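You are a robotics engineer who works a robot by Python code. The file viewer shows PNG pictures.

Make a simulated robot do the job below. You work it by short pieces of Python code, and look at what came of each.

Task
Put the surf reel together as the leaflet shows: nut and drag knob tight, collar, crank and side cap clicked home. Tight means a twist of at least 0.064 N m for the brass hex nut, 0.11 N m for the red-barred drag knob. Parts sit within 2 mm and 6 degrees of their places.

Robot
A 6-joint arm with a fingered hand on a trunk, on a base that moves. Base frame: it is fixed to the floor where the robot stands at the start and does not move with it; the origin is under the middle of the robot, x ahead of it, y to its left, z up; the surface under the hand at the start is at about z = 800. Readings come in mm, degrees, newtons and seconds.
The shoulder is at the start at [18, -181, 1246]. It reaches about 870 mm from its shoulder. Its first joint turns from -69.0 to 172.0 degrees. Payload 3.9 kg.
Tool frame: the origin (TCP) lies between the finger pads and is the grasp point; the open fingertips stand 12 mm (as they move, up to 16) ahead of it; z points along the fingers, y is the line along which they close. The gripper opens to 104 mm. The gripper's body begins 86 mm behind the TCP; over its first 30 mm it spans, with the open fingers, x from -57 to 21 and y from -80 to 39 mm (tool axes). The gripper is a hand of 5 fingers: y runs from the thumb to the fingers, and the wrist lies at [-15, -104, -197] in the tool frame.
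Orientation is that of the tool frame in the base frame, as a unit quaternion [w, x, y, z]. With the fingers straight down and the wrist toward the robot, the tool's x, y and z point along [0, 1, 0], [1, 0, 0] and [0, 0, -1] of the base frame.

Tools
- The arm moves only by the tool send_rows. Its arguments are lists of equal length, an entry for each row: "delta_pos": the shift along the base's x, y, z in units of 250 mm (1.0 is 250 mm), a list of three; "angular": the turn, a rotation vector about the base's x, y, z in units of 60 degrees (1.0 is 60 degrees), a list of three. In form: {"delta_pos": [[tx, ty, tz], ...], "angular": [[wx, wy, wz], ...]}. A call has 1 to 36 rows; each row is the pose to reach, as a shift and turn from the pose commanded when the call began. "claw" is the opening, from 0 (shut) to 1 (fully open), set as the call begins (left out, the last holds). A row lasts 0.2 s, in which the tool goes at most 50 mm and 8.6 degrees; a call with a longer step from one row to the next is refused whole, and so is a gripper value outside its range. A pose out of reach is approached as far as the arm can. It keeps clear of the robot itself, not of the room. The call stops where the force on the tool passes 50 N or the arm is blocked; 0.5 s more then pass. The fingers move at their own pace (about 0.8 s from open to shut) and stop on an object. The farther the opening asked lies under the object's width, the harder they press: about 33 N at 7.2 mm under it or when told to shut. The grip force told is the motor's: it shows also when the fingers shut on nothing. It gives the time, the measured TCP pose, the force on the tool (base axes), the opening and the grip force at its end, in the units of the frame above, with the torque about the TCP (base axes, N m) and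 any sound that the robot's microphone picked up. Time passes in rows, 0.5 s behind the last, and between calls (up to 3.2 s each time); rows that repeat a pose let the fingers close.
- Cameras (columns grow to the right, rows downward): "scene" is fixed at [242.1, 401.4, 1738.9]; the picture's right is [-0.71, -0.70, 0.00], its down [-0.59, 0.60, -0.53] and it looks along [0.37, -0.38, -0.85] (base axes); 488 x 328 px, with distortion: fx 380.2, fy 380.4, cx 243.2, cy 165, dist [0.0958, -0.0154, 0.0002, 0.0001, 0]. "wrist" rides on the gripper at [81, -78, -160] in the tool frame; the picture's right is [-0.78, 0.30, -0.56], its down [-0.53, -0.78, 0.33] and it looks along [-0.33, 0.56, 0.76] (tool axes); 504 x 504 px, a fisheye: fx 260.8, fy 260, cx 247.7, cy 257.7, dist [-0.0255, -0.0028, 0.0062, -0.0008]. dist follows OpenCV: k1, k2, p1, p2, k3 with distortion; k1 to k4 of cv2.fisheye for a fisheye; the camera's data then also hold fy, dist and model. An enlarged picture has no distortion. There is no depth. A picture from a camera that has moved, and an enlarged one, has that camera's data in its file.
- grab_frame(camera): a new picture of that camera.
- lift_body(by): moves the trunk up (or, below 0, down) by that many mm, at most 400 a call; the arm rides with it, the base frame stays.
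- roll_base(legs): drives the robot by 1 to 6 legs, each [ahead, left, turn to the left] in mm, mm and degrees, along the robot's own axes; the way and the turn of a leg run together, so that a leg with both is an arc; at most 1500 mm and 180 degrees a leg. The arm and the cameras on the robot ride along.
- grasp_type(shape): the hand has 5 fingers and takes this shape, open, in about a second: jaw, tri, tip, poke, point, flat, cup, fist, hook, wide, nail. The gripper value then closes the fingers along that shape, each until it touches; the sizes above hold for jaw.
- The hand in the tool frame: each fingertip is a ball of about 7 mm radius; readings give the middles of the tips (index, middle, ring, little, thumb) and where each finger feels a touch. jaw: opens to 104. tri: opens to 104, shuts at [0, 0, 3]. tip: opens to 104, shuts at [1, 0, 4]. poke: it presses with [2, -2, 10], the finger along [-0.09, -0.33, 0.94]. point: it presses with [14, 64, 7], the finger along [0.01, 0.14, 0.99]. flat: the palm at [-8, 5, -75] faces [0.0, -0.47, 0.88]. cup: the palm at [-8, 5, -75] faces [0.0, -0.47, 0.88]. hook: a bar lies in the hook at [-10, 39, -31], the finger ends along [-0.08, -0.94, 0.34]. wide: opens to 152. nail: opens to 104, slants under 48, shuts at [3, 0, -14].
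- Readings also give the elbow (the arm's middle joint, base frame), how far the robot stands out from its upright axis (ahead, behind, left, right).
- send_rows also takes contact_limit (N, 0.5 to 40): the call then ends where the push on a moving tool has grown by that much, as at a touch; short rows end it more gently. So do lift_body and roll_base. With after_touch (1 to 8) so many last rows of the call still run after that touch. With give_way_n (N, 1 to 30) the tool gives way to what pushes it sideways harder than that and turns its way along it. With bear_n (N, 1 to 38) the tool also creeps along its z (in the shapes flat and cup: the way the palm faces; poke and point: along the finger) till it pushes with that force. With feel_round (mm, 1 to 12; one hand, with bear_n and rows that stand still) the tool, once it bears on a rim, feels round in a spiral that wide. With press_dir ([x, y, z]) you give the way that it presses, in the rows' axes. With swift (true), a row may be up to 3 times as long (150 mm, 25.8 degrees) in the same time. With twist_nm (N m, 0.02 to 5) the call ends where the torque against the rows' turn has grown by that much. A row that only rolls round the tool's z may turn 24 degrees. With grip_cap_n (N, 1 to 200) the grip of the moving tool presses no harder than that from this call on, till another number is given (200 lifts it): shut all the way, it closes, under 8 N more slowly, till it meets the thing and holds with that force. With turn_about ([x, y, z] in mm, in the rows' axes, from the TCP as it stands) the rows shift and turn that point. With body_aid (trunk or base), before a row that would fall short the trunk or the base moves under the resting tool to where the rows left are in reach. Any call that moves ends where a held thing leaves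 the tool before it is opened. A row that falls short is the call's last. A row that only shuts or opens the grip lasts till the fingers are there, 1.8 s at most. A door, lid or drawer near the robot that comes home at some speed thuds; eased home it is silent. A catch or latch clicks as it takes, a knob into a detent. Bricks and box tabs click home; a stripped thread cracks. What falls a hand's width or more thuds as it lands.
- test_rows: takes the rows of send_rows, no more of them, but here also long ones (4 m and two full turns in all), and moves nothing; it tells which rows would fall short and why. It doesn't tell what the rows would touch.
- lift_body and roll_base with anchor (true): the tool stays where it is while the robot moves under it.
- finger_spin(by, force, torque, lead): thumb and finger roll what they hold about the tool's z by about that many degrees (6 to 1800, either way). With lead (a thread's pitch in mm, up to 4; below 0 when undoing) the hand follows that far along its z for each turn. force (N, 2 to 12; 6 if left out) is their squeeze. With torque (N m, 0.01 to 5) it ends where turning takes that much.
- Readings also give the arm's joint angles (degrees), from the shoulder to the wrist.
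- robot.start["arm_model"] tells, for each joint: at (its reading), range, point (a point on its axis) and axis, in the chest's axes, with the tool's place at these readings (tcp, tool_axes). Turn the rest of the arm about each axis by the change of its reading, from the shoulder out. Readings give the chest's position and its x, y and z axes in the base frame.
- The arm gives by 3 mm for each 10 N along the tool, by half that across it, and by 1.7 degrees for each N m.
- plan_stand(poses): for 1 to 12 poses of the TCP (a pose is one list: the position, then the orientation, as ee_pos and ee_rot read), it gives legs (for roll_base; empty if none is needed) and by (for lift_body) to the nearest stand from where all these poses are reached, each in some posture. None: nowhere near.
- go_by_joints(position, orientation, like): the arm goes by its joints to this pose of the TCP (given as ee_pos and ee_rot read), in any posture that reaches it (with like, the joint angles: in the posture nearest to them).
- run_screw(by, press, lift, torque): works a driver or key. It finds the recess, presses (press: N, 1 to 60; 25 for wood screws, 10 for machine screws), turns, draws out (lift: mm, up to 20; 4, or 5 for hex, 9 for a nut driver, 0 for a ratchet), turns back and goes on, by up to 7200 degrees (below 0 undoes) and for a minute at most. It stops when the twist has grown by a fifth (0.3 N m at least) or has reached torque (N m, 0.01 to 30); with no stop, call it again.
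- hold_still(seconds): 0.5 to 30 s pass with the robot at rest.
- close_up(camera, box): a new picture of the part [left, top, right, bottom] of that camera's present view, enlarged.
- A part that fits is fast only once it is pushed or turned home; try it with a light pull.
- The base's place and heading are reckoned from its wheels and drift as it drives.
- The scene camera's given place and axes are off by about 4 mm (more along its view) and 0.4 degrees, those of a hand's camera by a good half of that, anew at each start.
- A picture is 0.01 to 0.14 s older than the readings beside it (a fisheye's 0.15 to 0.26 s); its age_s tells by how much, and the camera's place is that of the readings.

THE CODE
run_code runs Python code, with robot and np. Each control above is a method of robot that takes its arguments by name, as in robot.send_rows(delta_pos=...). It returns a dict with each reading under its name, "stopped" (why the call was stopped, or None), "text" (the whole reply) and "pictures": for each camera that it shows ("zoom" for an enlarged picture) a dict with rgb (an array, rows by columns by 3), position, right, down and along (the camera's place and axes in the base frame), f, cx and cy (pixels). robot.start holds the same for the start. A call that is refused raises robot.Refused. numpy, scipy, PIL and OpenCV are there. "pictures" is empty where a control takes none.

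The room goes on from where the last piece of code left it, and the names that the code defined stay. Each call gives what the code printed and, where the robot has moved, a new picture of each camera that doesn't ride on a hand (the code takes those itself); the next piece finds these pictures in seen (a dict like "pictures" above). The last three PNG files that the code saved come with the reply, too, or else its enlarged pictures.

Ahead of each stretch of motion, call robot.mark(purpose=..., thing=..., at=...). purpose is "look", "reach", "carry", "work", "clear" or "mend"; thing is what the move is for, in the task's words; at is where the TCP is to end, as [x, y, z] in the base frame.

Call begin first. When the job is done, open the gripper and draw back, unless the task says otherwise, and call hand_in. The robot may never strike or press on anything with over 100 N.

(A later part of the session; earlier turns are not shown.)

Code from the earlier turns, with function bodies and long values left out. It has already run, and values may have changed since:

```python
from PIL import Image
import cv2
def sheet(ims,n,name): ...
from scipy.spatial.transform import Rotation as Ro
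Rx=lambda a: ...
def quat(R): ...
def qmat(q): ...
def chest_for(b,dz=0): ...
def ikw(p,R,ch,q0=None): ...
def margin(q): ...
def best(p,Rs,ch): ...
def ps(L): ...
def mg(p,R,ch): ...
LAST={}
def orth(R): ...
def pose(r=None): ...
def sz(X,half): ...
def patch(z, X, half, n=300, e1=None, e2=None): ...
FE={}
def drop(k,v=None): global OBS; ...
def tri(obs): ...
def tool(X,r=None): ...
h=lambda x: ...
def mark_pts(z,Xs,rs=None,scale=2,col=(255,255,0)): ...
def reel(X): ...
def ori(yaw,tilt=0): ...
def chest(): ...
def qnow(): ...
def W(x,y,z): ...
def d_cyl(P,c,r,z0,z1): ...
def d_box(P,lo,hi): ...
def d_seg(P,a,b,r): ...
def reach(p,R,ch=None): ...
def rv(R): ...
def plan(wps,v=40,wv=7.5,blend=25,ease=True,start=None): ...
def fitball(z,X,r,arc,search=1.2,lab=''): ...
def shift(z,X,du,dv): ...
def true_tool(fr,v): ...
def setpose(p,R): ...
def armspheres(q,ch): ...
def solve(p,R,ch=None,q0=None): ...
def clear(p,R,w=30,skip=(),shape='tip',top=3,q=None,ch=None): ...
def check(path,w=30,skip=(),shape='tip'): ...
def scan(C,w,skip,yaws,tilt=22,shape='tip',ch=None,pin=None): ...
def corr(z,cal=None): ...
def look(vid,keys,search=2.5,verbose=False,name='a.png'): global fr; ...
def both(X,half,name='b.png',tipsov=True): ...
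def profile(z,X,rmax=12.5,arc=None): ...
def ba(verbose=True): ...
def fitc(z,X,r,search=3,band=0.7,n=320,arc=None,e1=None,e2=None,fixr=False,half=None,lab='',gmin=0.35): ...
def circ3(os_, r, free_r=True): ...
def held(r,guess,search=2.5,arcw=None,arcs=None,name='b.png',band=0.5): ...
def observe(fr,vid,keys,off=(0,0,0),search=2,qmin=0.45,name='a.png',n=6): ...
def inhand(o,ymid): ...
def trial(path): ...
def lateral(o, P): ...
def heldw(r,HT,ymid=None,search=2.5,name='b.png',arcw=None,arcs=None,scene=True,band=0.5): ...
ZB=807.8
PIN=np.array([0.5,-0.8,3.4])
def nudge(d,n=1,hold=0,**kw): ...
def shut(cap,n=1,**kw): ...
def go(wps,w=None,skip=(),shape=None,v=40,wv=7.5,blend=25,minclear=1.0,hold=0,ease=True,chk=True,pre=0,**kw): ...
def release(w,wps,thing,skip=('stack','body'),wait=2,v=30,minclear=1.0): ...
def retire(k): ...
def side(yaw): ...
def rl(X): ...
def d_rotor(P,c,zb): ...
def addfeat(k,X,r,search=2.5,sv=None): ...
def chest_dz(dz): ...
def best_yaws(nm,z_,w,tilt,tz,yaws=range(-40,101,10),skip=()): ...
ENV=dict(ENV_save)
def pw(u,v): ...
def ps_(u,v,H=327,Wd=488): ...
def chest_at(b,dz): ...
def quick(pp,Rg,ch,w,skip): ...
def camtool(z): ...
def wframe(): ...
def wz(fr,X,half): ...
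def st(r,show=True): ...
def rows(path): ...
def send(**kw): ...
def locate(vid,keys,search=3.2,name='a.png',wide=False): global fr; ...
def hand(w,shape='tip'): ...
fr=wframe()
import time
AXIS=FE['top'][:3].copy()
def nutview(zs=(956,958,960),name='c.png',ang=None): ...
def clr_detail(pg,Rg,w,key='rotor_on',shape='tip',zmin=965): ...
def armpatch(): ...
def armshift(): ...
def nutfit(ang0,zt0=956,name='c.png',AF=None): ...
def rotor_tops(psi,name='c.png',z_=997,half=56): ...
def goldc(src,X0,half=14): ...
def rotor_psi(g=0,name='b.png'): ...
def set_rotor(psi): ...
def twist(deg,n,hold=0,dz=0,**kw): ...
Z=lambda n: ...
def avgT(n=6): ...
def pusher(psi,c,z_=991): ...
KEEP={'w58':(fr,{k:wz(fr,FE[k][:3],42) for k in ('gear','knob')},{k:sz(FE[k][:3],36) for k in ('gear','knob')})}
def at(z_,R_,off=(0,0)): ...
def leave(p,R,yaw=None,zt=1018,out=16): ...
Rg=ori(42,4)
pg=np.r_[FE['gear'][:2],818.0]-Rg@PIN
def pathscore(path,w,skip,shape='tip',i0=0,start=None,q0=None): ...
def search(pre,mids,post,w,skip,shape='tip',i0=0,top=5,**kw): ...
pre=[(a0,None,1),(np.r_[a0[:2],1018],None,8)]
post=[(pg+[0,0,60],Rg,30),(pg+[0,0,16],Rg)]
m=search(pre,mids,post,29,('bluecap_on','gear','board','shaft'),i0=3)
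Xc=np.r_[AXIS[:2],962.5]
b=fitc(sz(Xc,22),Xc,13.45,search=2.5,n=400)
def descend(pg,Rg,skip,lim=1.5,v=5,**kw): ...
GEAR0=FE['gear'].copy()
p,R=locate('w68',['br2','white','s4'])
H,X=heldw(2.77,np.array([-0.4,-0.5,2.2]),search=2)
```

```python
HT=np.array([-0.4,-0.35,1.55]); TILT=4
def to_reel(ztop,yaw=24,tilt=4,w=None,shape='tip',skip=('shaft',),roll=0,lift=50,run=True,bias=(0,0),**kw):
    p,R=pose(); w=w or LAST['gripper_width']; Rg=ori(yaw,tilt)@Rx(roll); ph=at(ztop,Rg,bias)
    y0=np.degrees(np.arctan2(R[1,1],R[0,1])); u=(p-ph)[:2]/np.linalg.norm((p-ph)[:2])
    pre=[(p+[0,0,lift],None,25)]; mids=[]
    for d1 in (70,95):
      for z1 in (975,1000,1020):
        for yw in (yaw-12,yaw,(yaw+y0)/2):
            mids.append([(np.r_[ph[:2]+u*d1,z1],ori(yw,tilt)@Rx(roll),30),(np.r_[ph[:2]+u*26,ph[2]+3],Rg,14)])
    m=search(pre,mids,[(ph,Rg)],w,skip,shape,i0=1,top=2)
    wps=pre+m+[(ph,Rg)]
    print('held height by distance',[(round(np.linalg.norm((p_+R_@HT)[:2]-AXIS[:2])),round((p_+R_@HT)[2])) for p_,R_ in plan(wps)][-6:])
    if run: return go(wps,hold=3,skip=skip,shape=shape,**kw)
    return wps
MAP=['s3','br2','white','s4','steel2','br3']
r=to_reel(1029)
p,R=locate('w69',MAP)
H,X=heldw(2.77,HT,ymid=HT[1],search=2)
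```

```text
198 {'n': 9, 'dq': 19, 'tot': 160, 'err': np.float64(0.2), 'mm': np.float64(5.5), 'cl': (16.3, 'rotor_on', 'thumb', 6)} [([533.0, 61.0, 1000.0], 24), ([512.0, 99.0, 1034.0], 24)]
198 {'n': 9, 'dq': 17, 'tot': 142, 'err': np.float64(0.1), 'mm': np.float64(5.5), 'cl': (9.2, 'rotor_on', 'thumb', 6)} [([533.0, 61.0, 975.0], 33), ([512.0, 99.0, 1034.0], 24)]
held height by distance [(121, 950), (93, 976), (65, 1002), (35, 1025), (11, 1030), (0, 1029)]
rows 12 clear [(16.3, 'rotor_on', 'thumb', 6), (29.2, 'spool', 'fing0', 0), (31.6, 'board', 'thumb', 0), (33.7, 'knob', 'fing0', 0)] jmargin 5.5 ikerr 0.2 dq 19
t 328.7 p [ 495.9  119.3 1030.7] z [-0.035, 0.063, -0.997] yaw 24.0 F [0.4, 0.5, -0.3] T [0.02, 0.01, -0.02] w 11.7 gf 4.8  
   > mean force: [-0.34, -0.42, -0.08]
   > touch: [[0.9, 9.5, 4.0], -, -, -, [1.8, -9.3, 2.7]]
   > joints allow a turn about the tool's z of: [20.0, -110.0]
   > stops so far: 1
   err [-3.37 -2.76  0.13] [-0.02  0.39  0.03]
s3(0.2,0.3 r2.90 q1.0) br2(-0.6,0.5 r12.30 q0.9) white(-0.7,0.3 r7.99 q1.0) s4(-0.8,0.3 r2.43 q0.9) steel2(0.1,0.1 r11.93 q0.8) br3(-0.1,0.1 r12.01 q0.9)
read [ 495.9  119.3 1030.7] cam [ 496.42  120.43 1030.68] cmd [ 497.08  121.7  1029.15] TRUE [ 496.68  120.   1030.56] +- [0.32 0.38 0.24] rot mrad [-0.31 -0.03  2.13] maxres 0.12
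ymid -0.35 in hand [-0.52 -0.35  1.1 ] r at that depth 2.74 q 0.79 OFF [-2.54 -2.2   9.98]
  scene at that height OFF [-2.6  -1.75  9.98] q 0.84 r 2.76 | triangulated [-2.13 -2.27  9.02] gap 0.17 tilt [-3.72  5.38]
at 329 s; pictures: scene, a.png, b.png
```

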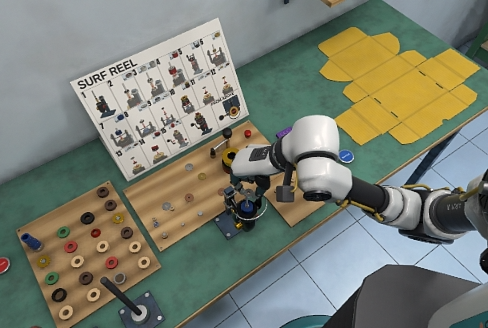

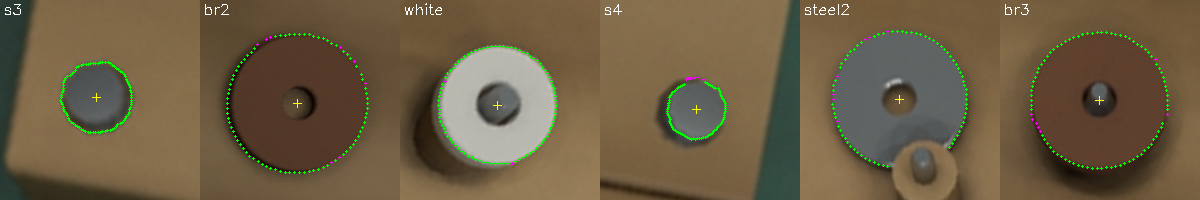

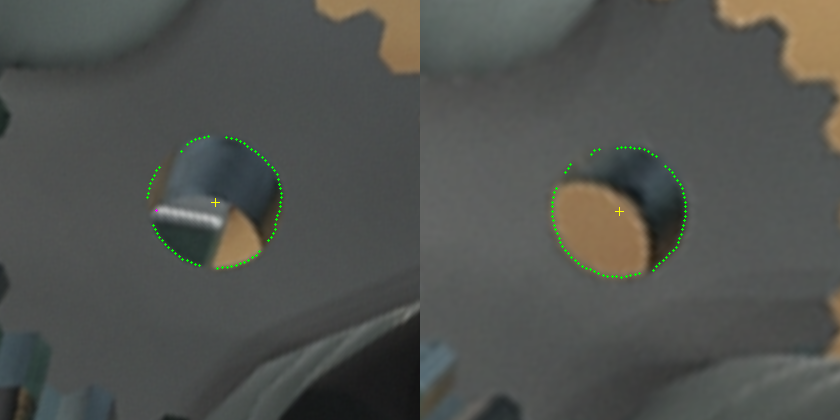

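```python
r=nudge([2.2,2.1,-3.3],n=2,hold=3)
p,R=locate('w70',MAP)
H,X=heldw(2.77,HT,ymid=HT[1],search=2)
```

```text
t 329.7 p [ 500.6  122.8 1026.5] z [-0.035, 0.063, -0.997] yaw 24.0 F [0.2, -1.0, 0.6] T [-0.01, -0.04, -0.02] w 11.7 gf 5.1  
   > mean force: [0.12, 0.02, -0.09]
   > touch: [[0.5, 9.0, 4.5], -, -, -, [0.9, -8.8, 2.9]]
   > joints allow a turn about the tool's z of: [20.0, -110.0]
   > stops so far: 1
s3(-1.8,-1.6 r2.88 q1.0) br2(-2.4,-0.6 r12.26 q0.9) white(-2.7,-0.6 r7.98 q1.0) s4(-2.8,-0.6 r2.43 q0.9) steel2(-2.1,-1.6 r11.91 q0.7) br3(-2.3,-1.4 r11.97 q0.9)
read [ 500.6  122.8 1026.5] cam [ 498.45  122.19 1026.61] cmd [ 499.28  123.8  1025.85] TRUE [ 500.2   123.14 1027.22] +- [0.33 0.38 0.23] rot mrad [-0.02 -0.52  2.5 ] maxres 0.09
ymid -0.35 in hand [-0.55 -0.35  1.1 ] r at that depth 2.71 q 0.73 OFF [0.99 0.92 6.63]
  scene at that height OFF [0.9  1.   6.63] q 0.88 r 2.74 | triangulated [0.93 0.97 6.67] gap 0.05 tilt [0.62 0.92]
at 330 s; pictures: scene, a.png, b.png
```

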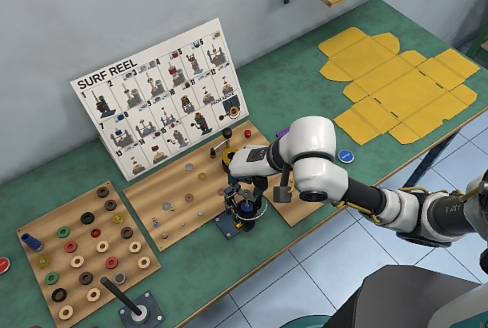

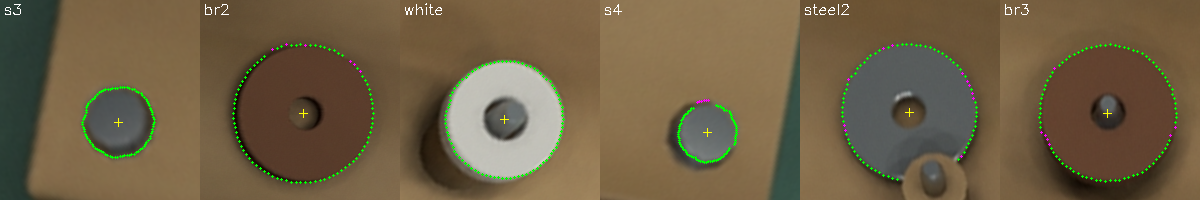

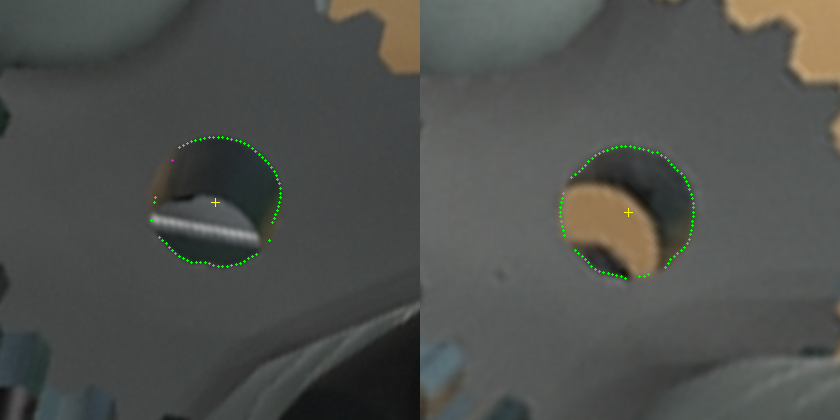

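```python
def steps(pts,hold=0,**kw):
    pts=[np.array(x,float) for x in pts]; pts+= [pts[-1]]*hold
    return send(delta_pos=[(x/250).tolist() for x in pts],angular=[[0,0,0]]*len(pts),**kw)
d=np.array([-0.65,-0.7,0])
r=steps([d+[0,0,-z_] for z_ in (0.7,2,4,6,9,13)],hold=2,contact_limit=1.6)
p,R=locate('w71',MAP)
H,X=heldw(2.77,HT,ymid=HT[1],search=2); both(X,22,'c.png')
```

```text
t 331.2 p [ 499.5  122.6 1024. ] z [-0.035, 0.063, -0.997] yaw 24.0 F [-0.4, -0.2, 0.7] T [0.0, 0.0, -0.01] w 11.7 gf 4.9 STOP: stopped in row 5: the force on the tool changed by as much as was asked; the commanded pose now lies on the row's line, as far along as the tool got
   > touch: [[0.7, 8.6, 3.9], -, -, -, [0.9, -9.3, 3.1]]
   > joints allow a turn about the tool's z of: [20.0, -110.0]
   > stops so far: 1
   > stopped in row 5: the force on the tool changed by as much as was asked; the commanded pose now lies on the row's line, as far along as the tool got
s3(-1.2,-1.5 r2.89 q1.0) br2(-1.7,-1.1 r12.26 q0.9) white(-1.8,-1.1 r7.98 q1.0) s4(-1.9,-1.2 r2.43 q0.9) steel2(-1.3,-1.6 r11.90 q0.8) br3(-1.4,-1.5 r12.00 q0.9)
read [ 499.5  122.6 1024. ] cam [ 498.24  121.26 1023.65] cmd [ 499.5  122.6 1024. ] TRUE [ 499.52  122.46 1023.8 ] +- [0.32 0.37 0.23] rot mrad [-0.01 -0.3   1.72] maxres 0.1
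ymid -0.35 in hand [-0.75 -0.35  1.82] r at that depth 2.72 q 0.97 OFF [0.38 0.09 2.48]
  scene at that height OFF [0.2  0.32 2.48] q 0.87 r 2.73 | triangulated [0.33 0.17 2.37] gap 0.13 tilt [-0.46 -0.97]
at 331 s; pictures: scene, a.png, b.png, c.png
```

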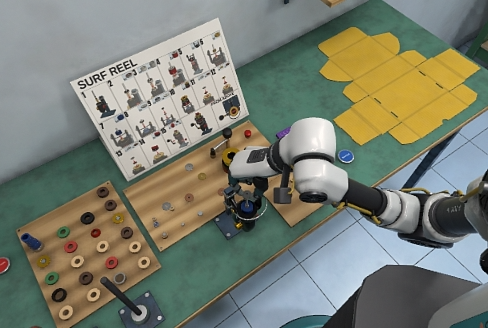

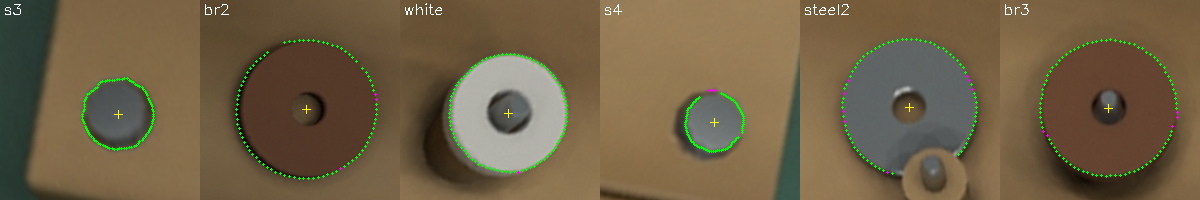

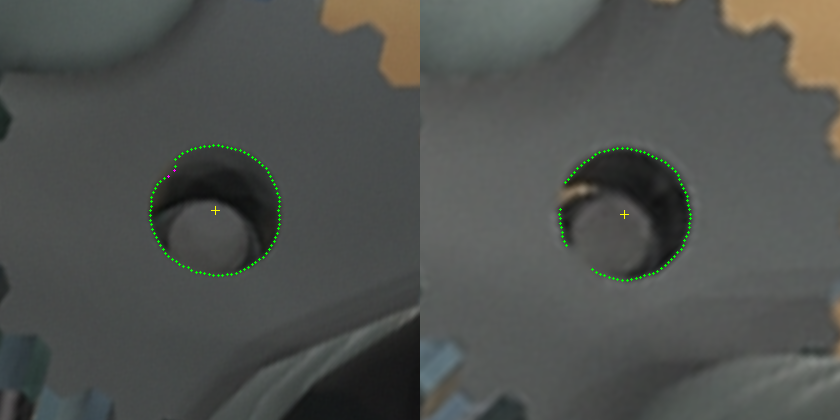

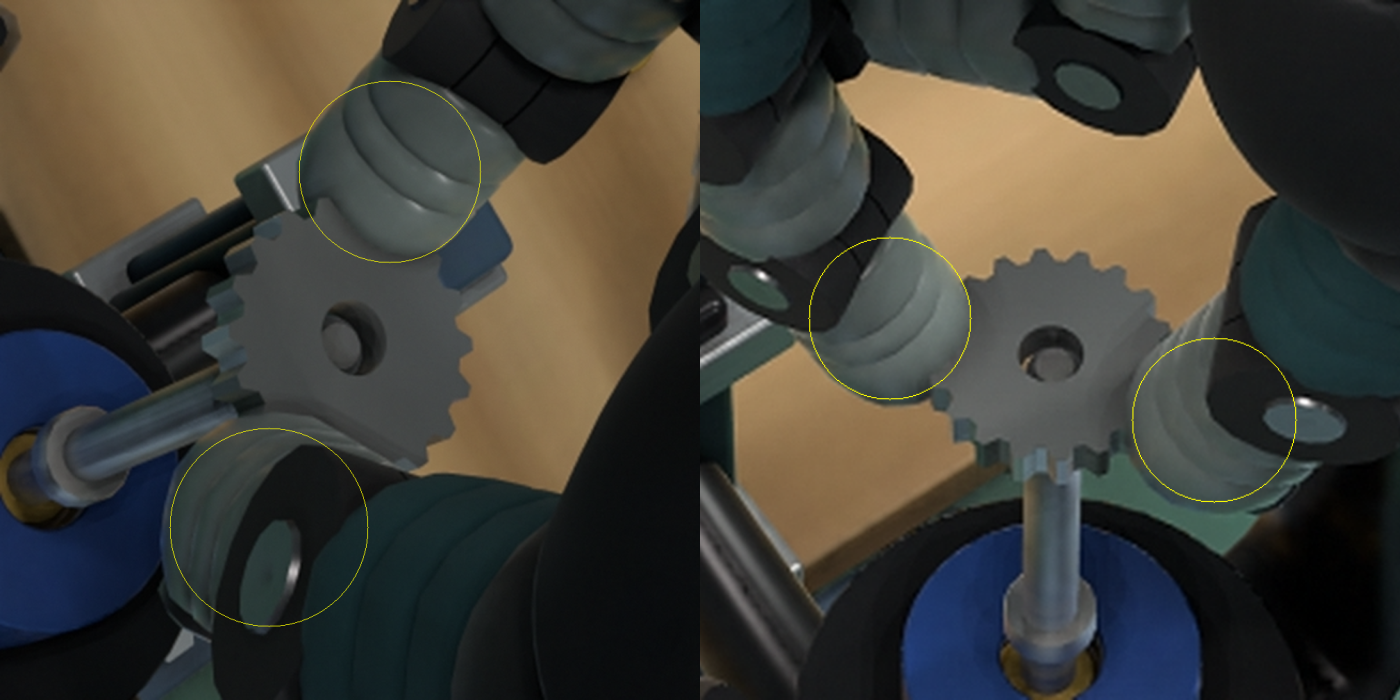

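```python
d=np.array([-0.3,-0.2,0])
r=steps([d+[0,0,-z_] for z_ in (1,3,6,11,16,21,26,31,36,40,43,45.5)],hold=1,contact_limit=3)
p,R=locate('w72',MAP)
X=p+R@HT; print(X-AXIS,X[2],LAST['fingertips']); both(X,22,'c.png')
```

```text
t 334.1 p [499.2 121.7 979.1] z [-0.034, 0.065, -0.997] yaw 24.0 F [0.1, 1.0, 1.6] T [0.01, 0.0, 0.02] w 11.8 gf 4.7  
   > touch: [[0.1, 8.9, 4.3], -, -, -, [0.5, -10.1, 2.9]]
   > joints allow a turn about the tool's z of: [20.0, -110.0]
   > stops so far: 1
s3(-0.1,1.4 r2.90 q1.0) br2(-1.2,2.3 r12.29 q0.9) white(-1.6,2.3 r7.98 q1.0) s4(-1.6,2.4 r2.42 q0.9) steel2(-0.1,1.2 r11.99 q0.7) br3(-0.6,1.2 r12.01 q0.9)
read [499.2 121.7 979.1] cam [498.85 123.99 979.11] cmd [499.2 122.4 978.5] TRUE [499.45 122.64 979.57] +- [0.27 0.38 0.22] rot mrad [-2.35  0.59  2.76] maxres 0.14
[  0.17   0.58 -41.46] 977.9928151862603 [[0.4, 13.3, 4.0], [-8.3, -2.7, -56.7], [-24.6, -4.8, -63.8], [-37.0, -5.5, -69.4], [-0.9, -15.8, 2.4]]
at 334 s; pictures: scene, a.png, c.png
```

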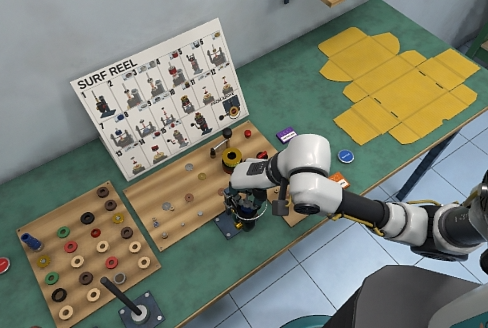

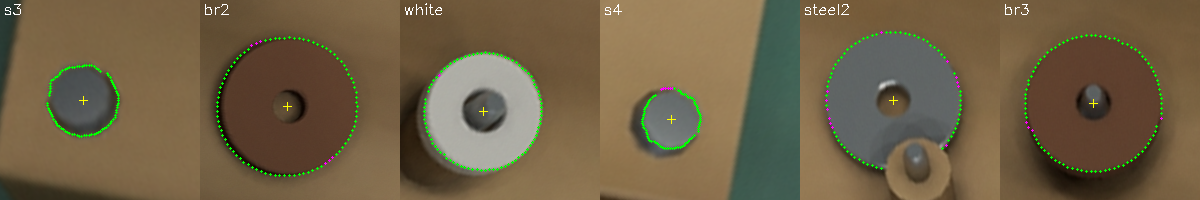

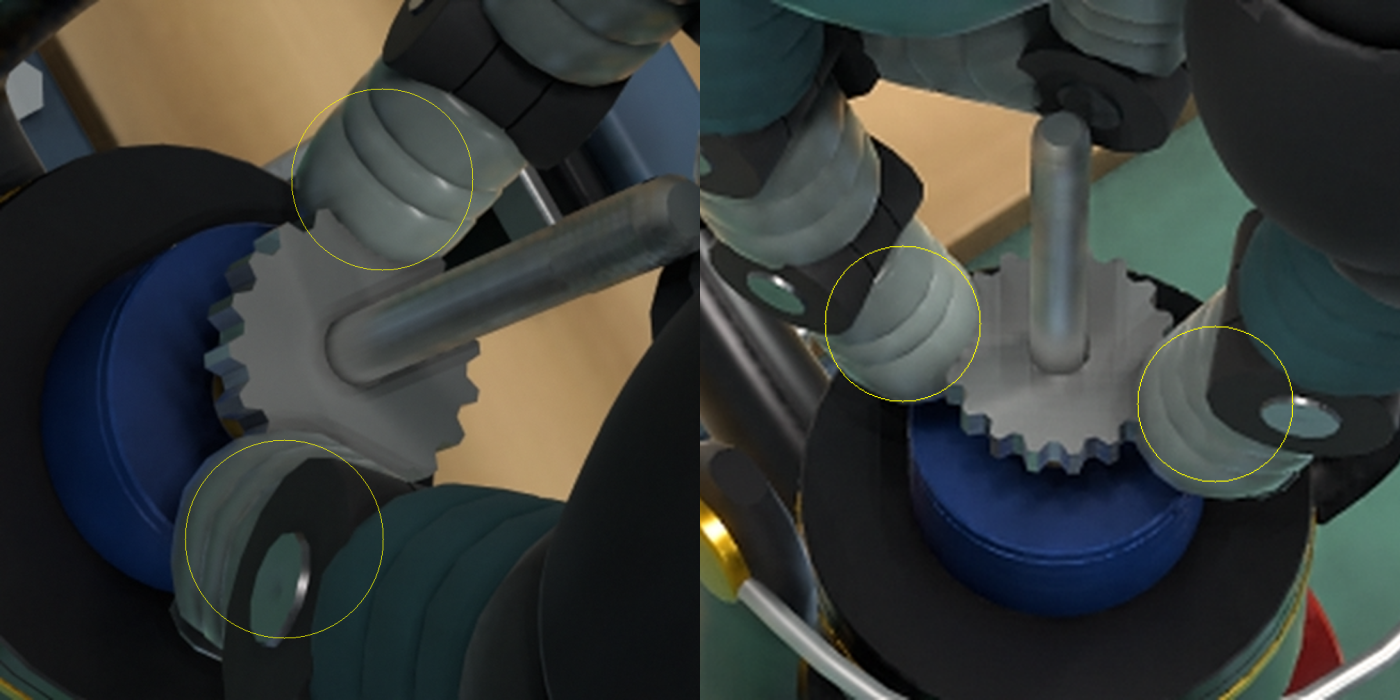

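```python
ENV['gear_on']=lambda P:d_cyl(P,AXIS,10.6,973,977.3)
ENV['ped_gear']=lambda P:d_cyl(P,GEAR0,5.5,ZB,820)
ENV['ped2']=lambda P:d_cyl(P,(634,-47.5),5.5,ZB,821)
scan(np.r_[FE['white'][:2],817.5],26,('board','white'),range(-20,111,10),tilt=3)
```

```text
-20 47 [-19, 36, 94, 1, -53, 68] [(8.1, 'knob', 'fing0'), (39.9, 'ped_gear', 'thumb'), (49.0, 'ped2', 'fing0')]
   -10 45 [-21, 39, 94, 7, -46, 59] [(4.7, 'knob', 'fing0'), (43.2, 'ped_gear', 'thumb'), (44.3, 'ped2', 'fing0')]
   0 44 [-22, 42, 94, 15, -40, 48] [(2.8, 'knob', 'fing0'), (39.8, 'ped2', 'fing0'), (41.1, 'ped_gear', 'fing0')]
   10 43 [-23, 45, 94, 26, -35, 35] [(1.0, 'knob', 'fing0'), (35.7, 'ped2', 'fing0'), (37.4, 'ped_gear', 'fing0')]
   20 43 [-23, 49, 93, 40, -32, 18] [(0.3, 'knob', 'fing0'), (32.6, 'ped2', 'fing0'), (33.1, 'ped_gear', 'fing0')]
   30 44 [-22, 52, 92, 56, -32, -2] [(1.0, 'knob', 'fing0'), (28.9, 'ped_gear', 'fing0'), (30.9, 'ped2', 'fing0')]
   40 46 [-20, 54, 89, 71, -35, -22] [(2.9, 'knob', 'fing0'), (24.9, 'ped_gear', 'fing0'), (30.8, 'ped2', 'fing0')]
   50 50 [-16, 54, 84, 83, -41, -41] [(5.8, 'knob', 'fing0'), (20.9, 'ped_gear', 'fing0'), (32.2, 'ped2', 'fing0')]
   60 55 [-11, 54, 79, 89, -50, -56] [(9.4, 'knob', 'fing0'), (17.7, 'ped_gear', 'fing0'), (35.0, 'ped2', 'fing0')]
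   70 55 [-5, 52, 74, 91, -60, -68] [(13.5, 'knob', 'fing0'), (15.7, 'ped_gear', 'fing0'), (38.5, 'ped2', 'fing0')]
   80 46 [1, 50, 68, 90, -69, -79] [(15.2, 'ped_gear', 'fing0'), (15.5, 'knob', 'curl2'), (36.5, 'ped2', 'curl2')]
   90 36 [8, 48, 61, 86, -79, -89] [(16.1, 'ped_gear', 'fing0'), (17.6, 'knob', 'curl2'), (35.9, 'ped2', 'curl2')]
   100 28 [15, 45, 55, 81, -87, -99] [(18.5, 'ped_gear', 'fing0'), (20.6, 'knob', 'curl2'), (36.8, 'ped2', 'curl2')]
   110 21 [21, 42, 48, 73, -94, -110] [(21.6, 'ped_gear', 'fing0'), (21.8, 'knob', 'curl2'), (37.5, 'ped2', 'curl3')]
at 334 s; pictures: none, as the robot has not moved
```

```python
def from_reel(pg,Rg,w,hover=16,skip=(),shape='tip',zt=1018,tilt=4,thing='',a0=None,minclear=0.5,run=True,v=36,**kw):
    p,R=pose(); y0=np.degrees(np.arctan2(R[1,1],R[0,1])); y1=np.degrees(np.arctan2(Rg[1,1],Rg[0,1]))
    pre=[] if a0 is None else [(a0,None,1)]
    b=p if a0 is None else a0
    dX=-R[:,0].copy(); dX[2]=0; dX/=np.linalg.norm(dX)
    pre+=[(np.r_[b[:2],zt],None,8),(np.r_[b[:2],zt+1]+22*dX,None,14)]
    u=(pg-p)[:2]/np.linalg.norm((pg-p)[:2]); mids=[]
    for d1 in (80,105):
      for z1 in (950,975,1000):
        for yw in (y0-12,y0,(y0+y1)/2,y1):
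            mids.append([(np.r_[p[:2]+u*d1,z1],ori(yw,tilt),40)])
    post=[(pg+[0,0,hover+45],Rg,30),(pg+[0,0,hover],Rg)]
    m=search(pre,mids,post,w,tuple(skip)+('shaft','bluecap_on','gear_on'),shape,i0=3,top=2,v=v)
    robot.mark(purpose='reach',thing=thing,at=pg.round().tolist())
    if run: return go(pre+m+post,w=w,pre=2,hold=2,skip=tuple(skip)+('gear_on',),shape=shape,minclear=minclear,grip_cap_n=20,v=v,**kw)
    return pre+m+post
Rg=ori(62,3); pg=np.r_[FE['white'][:2],817.5]-Rg@PIN
r=from_reel(pg,Rg,26,skip=('white','board'),thing='white washer')
p,R=locate('w73',['br2','white','s4']); print('off',p-pg); psi=rotor_psi(2,None)
both(FE['white'][:3],30)
Xc=np.r_[AXIS[:2],977]; Image.fromarray(patch(sz(Xc,26),Xc,22,600)).save('c.png')
```

```text
281 {'n': 12, 'dq': 21, 'tot': 217, 'err': np.float64(0.2), 'mm': np.float64(6.9), 'cl': (9.2, 'rotor_on', 'thumb', 3)} [([527.0, 48.0, 950.0], 43)]
322 {'n': 12, 'dq': 31, 'tot': 233, 'err': np.float64(0.2), 'mm': np.float64(6.9), 'cl': (8.6, 'rotor_on', 'thumb', 3)} [([527.0, 48.0, 950.0], 24)]
rows 16 clear [(-2.0, 'rotor_on', 'thumb', 4), (0.7, 'shaft', 'curl1', 0), (6.9, 'bluecap_on', 'thumb', 0), (14.8, 'knob', 'fing0', 13)] jmargin 6.9 ikerr 0.2 dq 21
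Traceback (most recent call last):
  File "code199", line 18, in <module>
    r=from_reel(pg,Rg,26,skip=('white','board'),thing='white washer')
  File "code199", line 15, in from_reel
    if run: return go(pre+m+post,w=w,pre=2,hold=2,skip=tuple(skip)+('gear_on',),shape=shape,minclear=minclear,grip_cap_n=20,v=v,**kw)
                   ~~^^^^^^^^^^^^^^^^^^^^^^^^^^^^^^^^^^^^^^^^^^^^^^^^^^^^^^^^^^^^^^^^^^^^^^^^^^^^^^^^^^^^^^^^^^^^^^^^^^^^^^^^^^^^^^^^
  File "code65", line 6, in go
    assert c>=minclear,'clearance'
           ^^^^^^^^^^^
AssertionError: clearance
at 334 s; pictures: none, as the robot has not moved
```

```python
def plan(wps,v=40,wv=7.5,blend=25,ease=True,start=None):
    p0,R0=start or pose()
    Pn=[p0]+[np.array(w[0],float) for w in wps]; Rn=[R0]
    for w in wps: Rn.append(Rn[-1] if w[1] is None else w[1])
    X=np.array([np.r_[p,np.degrees(rv(R@R0.T))*v/wv] for p,R in zip(Pn,Rn)])
    nrm=lambda d:max(np.linalg.norm(d[:3]),np.linalg.norm(d[3:]))
    pts=[X[0]]; caps=[]
    for i in range(1,len(X)-1):
        la,lb=nrm(X[i]-X[i-1]),nrm(X[i+1]-X[i]); bl=wps[i-1][2] if len(wps[i-1])>2 else blend
        a=X[i]+(X[i-1]-X[i])*min(0.5,bl/max(la,1e-6)); b=X[i]+(X[i+1]-X[i])*min(0.5,bl/max(lb,1e-6))
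        pts+=[(1-t)**2*a+2*t*(1-t)*X[i]+t*t*b for t in np.linspace(0,1,9)]
        caps.append((len(pts)-5,wps[i-1][3] if len(wps[i-1])>3 else max(5,1.6*bl)))
    pts.append(X[-1]); pts=np.array(pts); s=np.r_[0,np.cumsum([nrm(d)+1e-9 for d in np.diff(pts,axis=0)])]
    g=np.linspace(0,s[-1],600); vv=np.full(600,float(v)); acc=14.
    if ease:
        for k,c in caps: vv=np.minimum(vv,np.sqrt(c*c+2*acc*np.abs(g-s[k])))
        vv=np.minimum(vv,np.sqrt(25+2*acc*g)); vv=np.minimum(vv,np.sqrt(9+2*0.6*acc*(s[-1]-g)))
    T=np.r_[0,np.cumsum(np.diff(g)/(0.5*(vv[1:]+vv[:-1])))]; n=max(1,int(np.ceil(T[-1]-1e-6)))
    u=np.interp(np.arange(1,n+1)/n*T[-1],T,g)
    Y=np.stack([np.interp(u,s,pts[:,k]) for k in range(6)],-1)
    return [(y[:3],Ro.from_rotvec(np.radians(y[3:]*wv/v)).as_matrix()@R0) for y in Y]
wps=from_reel(pg,Rg,26,skip=('white','board'),thing='white washer',run=False)
print(np.array([p_ for p_,R_ in plan(wps,v=36)]).round())
r=go(wps,w=26,pre=2,hold=2,skip=('white','board','gear_on'),minclear=0.5,grip_cap_n=20,v=36)
p,R=locate('w73',['br2','white','s4']); print('off',p-pg); psi=rotor_psi(2,None)
both(FE['white'][:3],30)
Xc=np.r_[AXIS[:2],977]; Image.fromarray(patch(sz(Xc,26),Xc,22,600)).save('c.png')
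```

```text
343 {'n': 16, 'dq': 15, 'tot': 205, 'err': np.float64(0.1), 'mm': np.float64(6.8), 'cl': (-1.5, 'rotor_on', 'thumb', 4)} [([527.0, 48.0, 950.0], 62)]
362 {'n': 14, 'dq': 22, 'tot': 220, 'err': np.float64(0.2), 'mm': np.float64(6.8), 'cl': (-0.3, 'rotor_on', 'thumb', 3)} [([527.0, 48.0, 950.0], 43)]
[[ 499.  123.  991.]
 [ 499.  123. 1011.]
 [ 504.  111. 1019.]
 [ 510.   97. 1011.]
 [ 514.   86.  999.]
 [ 518.   76.  985.]
 [ 521.   65.  972.]
 [ 525.   53.  958.]
 [ 535.   26.  940.]
 [ 546.   -3.  925.]
 [ 557.  -33.  911.]
 [ 568.  -62.  896.]
 [ 576.  -85.  879.]
 [ 578.  -92.  858.]
 [ 578.  -92.  844.]
 [ 578.  -92.  837.]]
rows 20 clear [(-1.5, 'rotor_on', 'thumb', 6), (0.7, 'shaft', 'curl1', 0), (6.9, 'bluecap_on', 'thumb', 0), (14.8, 'knob', 'fing0', 17)] jmargin 6.8 ikerr 0.1 dq 15
Traceback (most recent call last):
  File "code200", line 24, in <module>
    r=go(wps,w=26,pre=2,hold=2,skip=('white','board','gear_on'),minclear=0.5,grip_cap_n=20,v=36)
  File "code65", line 6, in go
    assert c>=minclear,'clearance'
           ^^^^^^^^^^^
AssertionError: clearance
at 334 s; pictures: none, as the robot has not moved
```

```python
def search(pre,mids,post,w,skip,shape='tip',i0=0,top=5,**kw):
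    out=[]
    for m in mids:
        s=pathscore(plan(pre+m+post,**kw),w,skip,shape,i0); c=s['cl'][0]
        out.append((s['tot']+2*s['dq']+4*s['n']+(1000 if s['err']>0.6 else 0)+(300 if s['mm']<3 else 0)+8*max(0,12-c)+60*max(0,7-c),len(out),s,m))
    out.sort(key=lambda o:o[0])
    for o in out[:top]: print(round(o[0]),o[2],[(np.round(w_[0]).tolist(),round(np.degrees(np.arctan2(w_[1][1,1],w_[1][0,1])))) for w_ in o[3]])
    return out[0][3]
def from_reel(pg,Rg,w,hover=16,skip=(),shape='tip',zt=1020,tilt=4,a0=None,v=38,out=18,i0=3):
    p,R=pose(); y0=np.degrees(np.arctan2(R[1,1],R[0,1])); y1=np.degrees(np.arctan2(Rg[1,1],Rg[0,1]))
    pre=[] if a0 is None else [(a0,None,1)]
    b=p if a0 is None else a0
    dX=-R[:,0].copy(); dX[2]=0; dX/=np.linalg.norm(dX)
    pre+=[(np.r_[b[:2],zt],None,8)]
    az0=np.degrees(np.arctan2(*(pg-p)[1::-1])); mids=[]
    for az in (az0,az0+20,az0+40) if az0<-30 else (az0,az0-20):
     u=np.array([np.cos(np.radians(az)),np.sin(np.radians(az))])
     for d1 in (65,90):
      for z1 in (975,995,1012):
        for yw in (y0-12,y0,(y0+y1)/2,y1):
            mids.append([(np.r_[b[:2],zt+1]+out*dX,R,12),(np.r_[p[:2]+u*d1,z1],ori(yw,tilt),30)])
    post=[(pg+[0,0,hover+45],Rg,30),(pg+[0,0,hover],Rg)]
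    m=search(pre,mids,post,w,tuple(skip)+('shaft','bluecap_on','gear_on'),shape,i0=i0,top=3,v=v)
    return pre+m+post
t0=time.time(); wps=from_reel(pg,Rg,26,skip=('white','board')); print(time.time()-t0)
check(plan(wps,v=38),26,('white','board','gear_on'))
```

```text
289 {'n': 17, 'dq': 13, 'tot': 195, 'err': np.float64(0.1), 'mm': np.float64(6.6), 'cl': (12.7, 'rotor_on', 'thumb', 3)} [([507.0, 106.0, 1021.0], 24), ([578.0, 78.0, 1012.0], 62)]
292 {'n': 15, 'dq': 16, 'tot': 200, 'err': np.float64(0.1), 'mm': np.float64(6.6), 'cl': (12.6, 'rotor_on', 'thumb', 3)} [([507.0, 106.0, 1021.0], 24), ([578.0, 78.0, 1012.0], 43)]
293 {'n': 18, 'dq': 12, 'tot': 197, 'err': np.float64(0.1), 'mm': np.float64(6.6), 'cl': (12.1, 'rotor_on', 'thumb', 4)} [([507.0, 106.0, 1021.0], 24), ([556.0, 90.0, 1012.0], 62)]
10.134188175201416
rows 17 clear [(1.0, 'shaft', 'curl1', 0), (7.9, 'rotor_on', 'thumb', 0), (12.5, 'bluecap_on', 'thumb', 0), (14.8, 'knob', 'fing0', 16)] jmargin 6.6 ikerr 0.1 dq 13
at 334 s; pictures: none, as the robot has not moved
```

```python
robot.mark(purpose='reach',thing='white washer',at=pg.round().tolist())
r=go(wps,w=26,pre=2,hold=2,skip=('white','board','gear_on'),minclear=0.5,grip_cap_n=20,v=38)
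p,R=locate('w73',['br2','white','s4']); print('off',p-pg); psi=rotor_psi(2,None)
both(FE['white'][:3],30)
Xc=np.r_[AXIS[:2],977]; im=patch(sz(Xc,26),Xc,20,600).copy(); cv2.circle(im,(300,300),int(10.5*15),(0,255,0),1); Image.fromarray(im).save('c.png')
```

```text
rows 21 clear [(0.7, 'shaft', 'curl1', 0), (5.9, 'rotor_on', 'thumb', 0), (6.9, 'bluecap_on', 'thumb', 0), (14.8, 'knob', 'fing0', 18)] jmargin 6.6 ikerr 0.1 dq 13
t 339.6 p [578.1 -92.6 834. ] z [-0.047, 0.026, -0.999] yaw 61.8 F [-0.2, -0.9, 0.6] T [-0.02, 0.01, 0.02] w 27.6 gf 0.0  
   > mean force: [0.19, -0.13, 0.27]
   > joints allow a turn about the tool's z of: [230.0, -70.0]
   > stops so far: 1
   err [-0.21 -1.09 -2.87] [ 0.08  0.05 -0.24]
br2(-0.6,0.3 r11.93 q0.9) white(-0.9,0.3 r7.96 q0.9) s4(-0.7,0.1 r2.54 q1.0)
read [578.1 -92.6 834. ] cam [577.8  -90.96 832.93] cmd [578.06 -91.75 835.8 ] TRUE [578.43 -91.25 833.21] +- [0.13 0.13 0.32] rot mrad [-0.1  -0.34  0.33] maxres 0.21
off [ 0.12  0.27 12.34]
rotor psi 2.3 rho 38.22
at 340 s; pictures: scene, a.png, b.png, c.png
```

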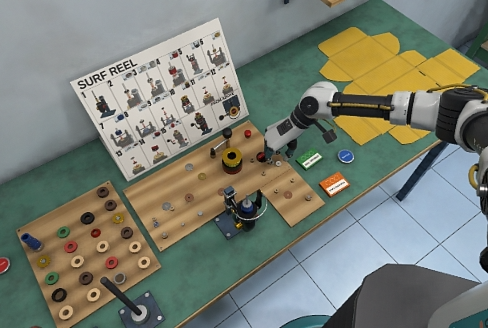

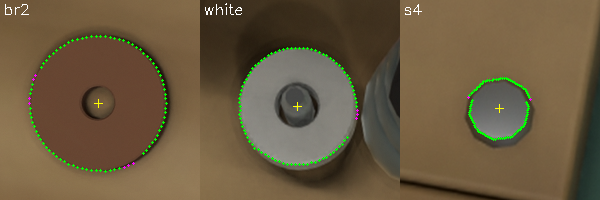

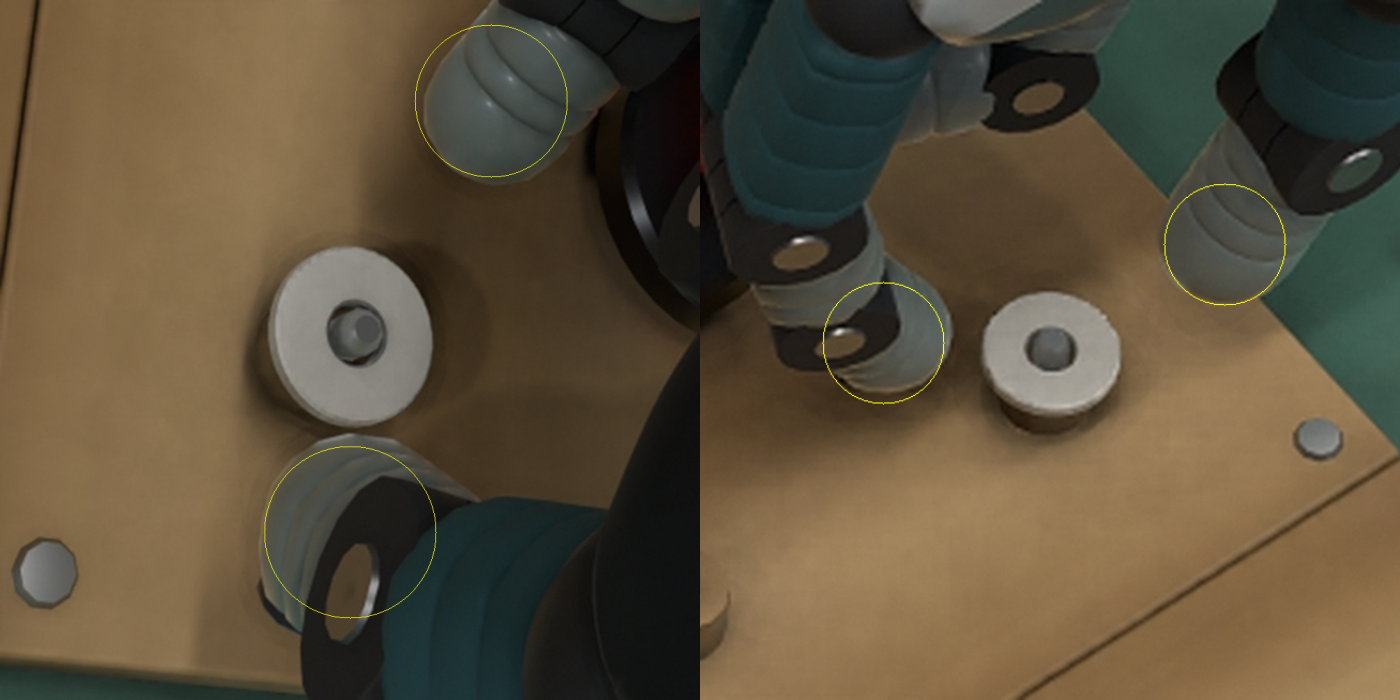

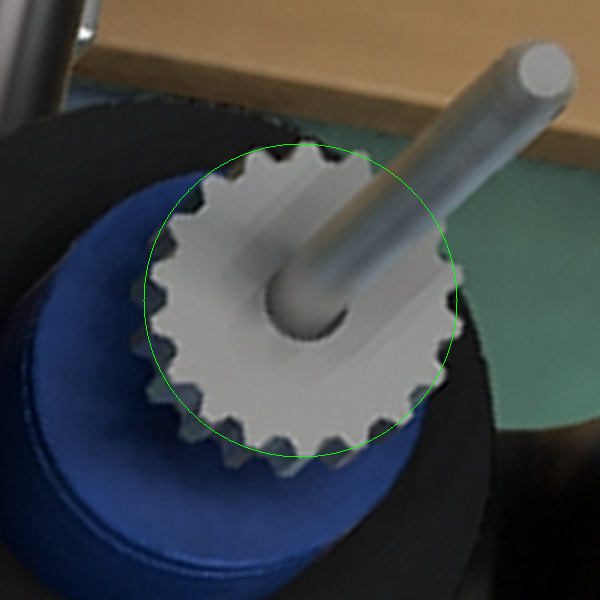

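```python
r=descend(pg+[0,0,-0.8],Rg,('white','board'))
p,R=locate('w74',['br2','white','s4']); print('off',p-pg,'white in hand',R.T@(FE['white'][:3]-p),LAST['fingertips'])
```

```text
rows 5 clear [(9.8, 'knob', 'fing0', 2), (16.4, 'ped_gear', 'fing0', 2), (35.0, 'ped2', 'fing0', 2), (58.3, 'spool', 'fing0', 2)] jmargin 54.3 ikerr 0.1 dq 4
t 340.8 p [578.6 -93.6 821.4] z [-0.047, 0.026, -0.999] yaw 62.2 F [0.0, 0.0, -0.4] T [0.03, -0.02, 0.0] w 27.6 gf 0.2  
   > mean force: [0.02, -0.25, -0.25]
   > joints allow a turn about the tool's z of: [220.0, -60.0]
   > stops so far: 1
   err [ 0.29 -2.09  1.33] [0.1  0.05 0.2 ]
br2(1.4,1.6 r11.96 q0.9) white(1.3,1.5 r7.99 q0.9) s4(1.3,1.2 r2.51 q0.9)
read [578.6 -93.6 821.4] cam [579.35 -90.55 821.45] cmd [577.93 -92.02 822.67] TRUE [578.05 -91.93 821.34] +- [0.13 0.13 0.3 ] rot mrad [-0.16 -0.25  0.69] maxres 0.17
off [-0.26 -0.42  0.47] white in hand [ 0.45 -0.31  3.67] [[0.5, 20.1, 4.0], [-9.0, -3.5, -47.4], [-25.6, -6.9, -54.9], [-36.2, -8.1, -61.5], [0.0, -21.3, 3.1]]
at 341 s; pictures: scene, a.png
```

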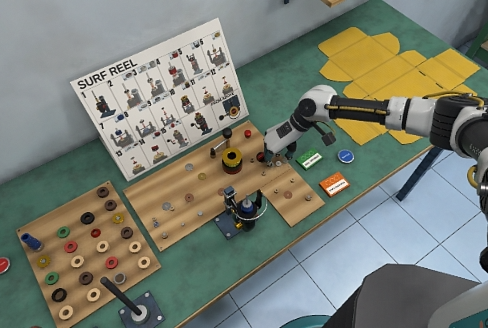

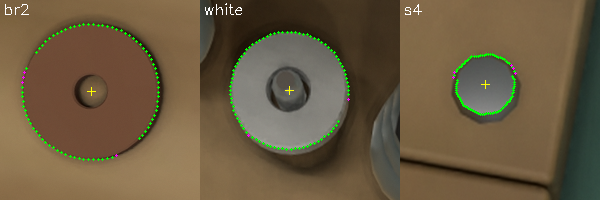

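```python
r=shut(4,n=5)
robot.mark(purpose='carry',thing='white washer',at=np.r_[AXIS[:2],1028].round().tolist())
r=steps([[0,0,2],[0,0,6],[0,0,12],[0,0,18]],hold=2)
retire('white'); WHITE0=FE['white'].copy()
p,R=locate('w75',['br2','s4'])
H,X=heldw(7.95,np.array([0.4,-0.4,3.6]),search=2); print(LAST['fingertips']); both(X,22,'c.png')
```

```text
t 342.8 p [578.5 -94.  821.6] z [-0.045, 0.028, -0.999] yaw 62.2 F [0.7, 0.0, -0.4] T [-0.01, 0.0, -0.01] w 10.0 gf 3.5  
   > mean force: [-0.13, -0.28, 0.09]
   > touch: [[0.5, 7.4, 3.4], -, -, -, [0.0, -7.4, 2.7]]
   > joints allow a turn about the tool's z of: [220.0, -60.0]
   > stops so far: 1
tips [1.1, 13.1, 4.3] [0.0, -12.3, 3.5]
t 344.1 p [579.7 -92.9 834.7] z [-0.047, 0.026, -0.999] yaw 62.2 F [-0.2, -0.7, 0.3] T [0.01, 0.03, -0.03] w 0.0 gf 3.8 STOP: stopped in row 5: the held thing left the tool; the commanded pose is now the measured one
   > joints allow a turn about the tool's z of: [230.0, -70.0]
   > stops so far: 1
   > stopped in row 5: the held thing left the tool; the commanded pose is now the measured one
br2(-0.3,-0.0 r12.04 q0.9) s4(0.4,-0.7 r2.55 q0.9)
read [579.7 -92.9 834.7] cam [577.95 -93.96 836.  ] cmd [579.7 -92.9 834.7] TRUE [578.28 -93.12 834.26] +- [0.14 0.16 0.39] rot mrad [ 0.01 -0.13 -0.3 ] maxres 0.07
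ymid 0.4 in hand [0.38 0.4  6.72] r at that depth 7.82 q 0.22 OFF [  78.76 -214.06 -191.88]
  scene at that height OFF [  79.09 -212.32 -191.88] q 0.18 r 7.65 | triangulated [  80.01 -213.59 -194.16] gap 0.08 tilt [-1.47 -2.51]
[[1.4, 6.2, 4.8], [-7.6, -3.8, -46.8], [-25.2, -7.7, -56.4], [-36.8, -8.2, -61.7], [-0.1, -6.4, 3.0]]
at 344 s; pictures: scene, a.png, b.png, c.png
```

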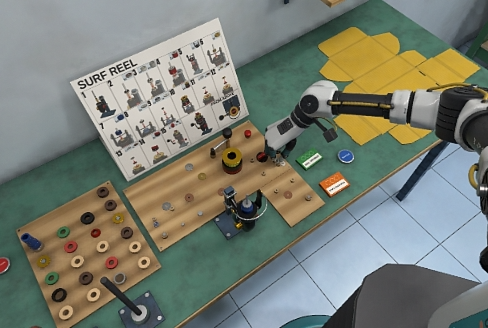

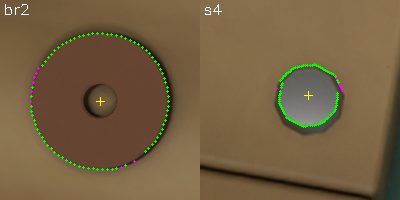

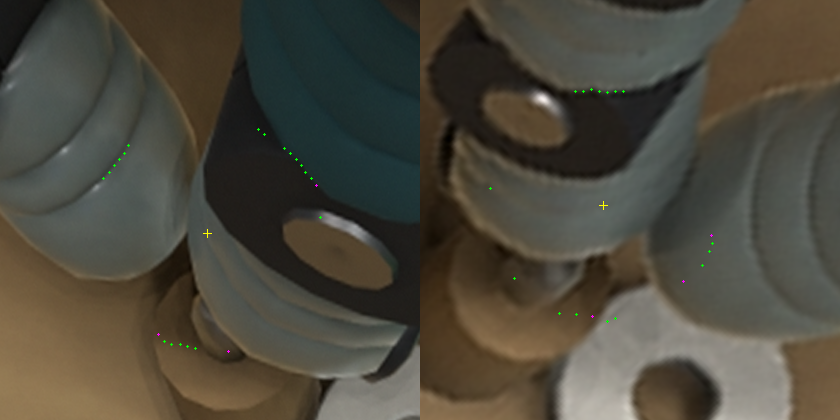

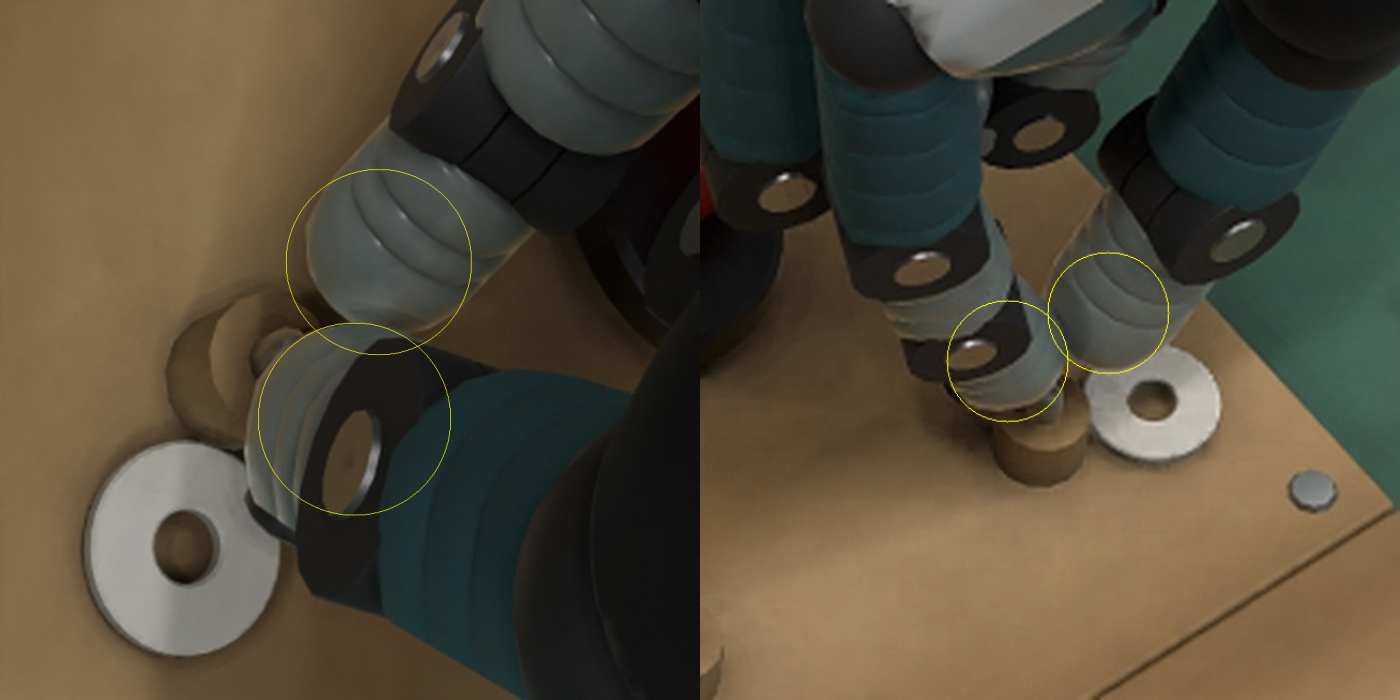

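```python
X0=np.array([572,-106,809.3]); a=fitc(wz(fr,X0,24),X0,7.95,search=7,n=420); print(a['C'],a['r'],a['q'])
vs=addfeat('white',a['C'],7.95,search=2); sheet(vs,2,'b.png')
ENV['ped_white']=lambda P:d_cyl(P,WHITE0,5.6,ZB,819)
ENV['s4']=lambda P:d_cyl(P,FE['s4'],3,ZB,809.2)
print(reel(FE['white'][:3]),reel(FE['s4'][:3]),np.linalg.norm(FE['white'][:2]-WHITE0[:2]),np.degrees(np.arctan2(*(WHITE0[:2]-FE['white'][:2])[::-1])))
NP0=np.array([2.3,-0.3,-7.5])
for yaw in range(-40,21,10):
    Rg=ori(yaw,0); pg=np.r_[FE['white'][:2],ZB]-Rg@NP0; q,e=solve(pg,Rg)
    print(yaw,round(margin(q).min()),clear(pg,Rg,27,('board',),'nail',3),clear(pg,Rg,12,('board',),'nail',1),clear(pg+[0,0,40],Rg,98,('board',),'tip',1))
```

```text
[ 571.94 -104.48  809.3 ] 8.049555698291208 0.8777777777777778
white [ 571.32 -104.61  810.47] gap 0.03 r 8.05 7.95 q 0.86 0.69 on plane [ 571.93 -104.47  809.3 ] [ 571.71 -105.23  809.3 ]
[ 112.01 -209.52  810.47] [  92.6  -217.68  809.  ] 14.05699702599383 64.6842490112347
-40 49 [(7.7, 's4', 'thumb'), (8.4, 'ped_white', 'thumb'), (30.8, 'knob', 'fing0')] [(3.3, 'ped_white', 'thumb')] [(41.7, 'knob', 'fing0')]
-30 50 [(4.7, 's4', 'thumb'), (10.5, 'ped_white', 'thumb'), (24.0, 'knob', 'fing0')] [(4.0, 's4', 'thumb')] [(33.3, 'knob', 'fing0')]
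-20 48 [(1.8, 's4', 'thumb'), (11.1, 'ped_white', 'fing0'), (17.1, 'knob', 'fing0')] [(2.2, 's4', 'thumb')] [(24.7, 'knob', 'fing0')]
-10 45 [(-0.6, 's4', 'thumb'), (8.9, 'ped_white', 'fing0'), (9.6, 'knob', 'fing0')] [(0.6, 's4', 'thumb')] [(15.9, 'knob', 'fing0')]
0 44 [(-1.9, 's4', 'thumb'), (2.6, 'knob', 'fing0'), (6.6, 'ped_white', 'fing0')] [(-0.4, 's4', 'thumb')] [(7.2, 'knob', 'fing0')]
10 43 [(-2.5, 'knob', 'fing0'), (-1.9, 's4', 'thumb'), (4.2, 'ped_white', 'fing0')] [(-0.4, 's4', 'thumb')] [(-0.7, 'knob', 'fing0')]
20 42 [(-3.1, 'knob', 'fing0'), (-1.9, 's4', 'thumb'), (1.7, 'ped_white', 'fing0')] [(-2.5, 'ped_white', 'fing0')] [(-4.9, 'knob', 'fing0')]
at 344 s; pictures: b.png
```

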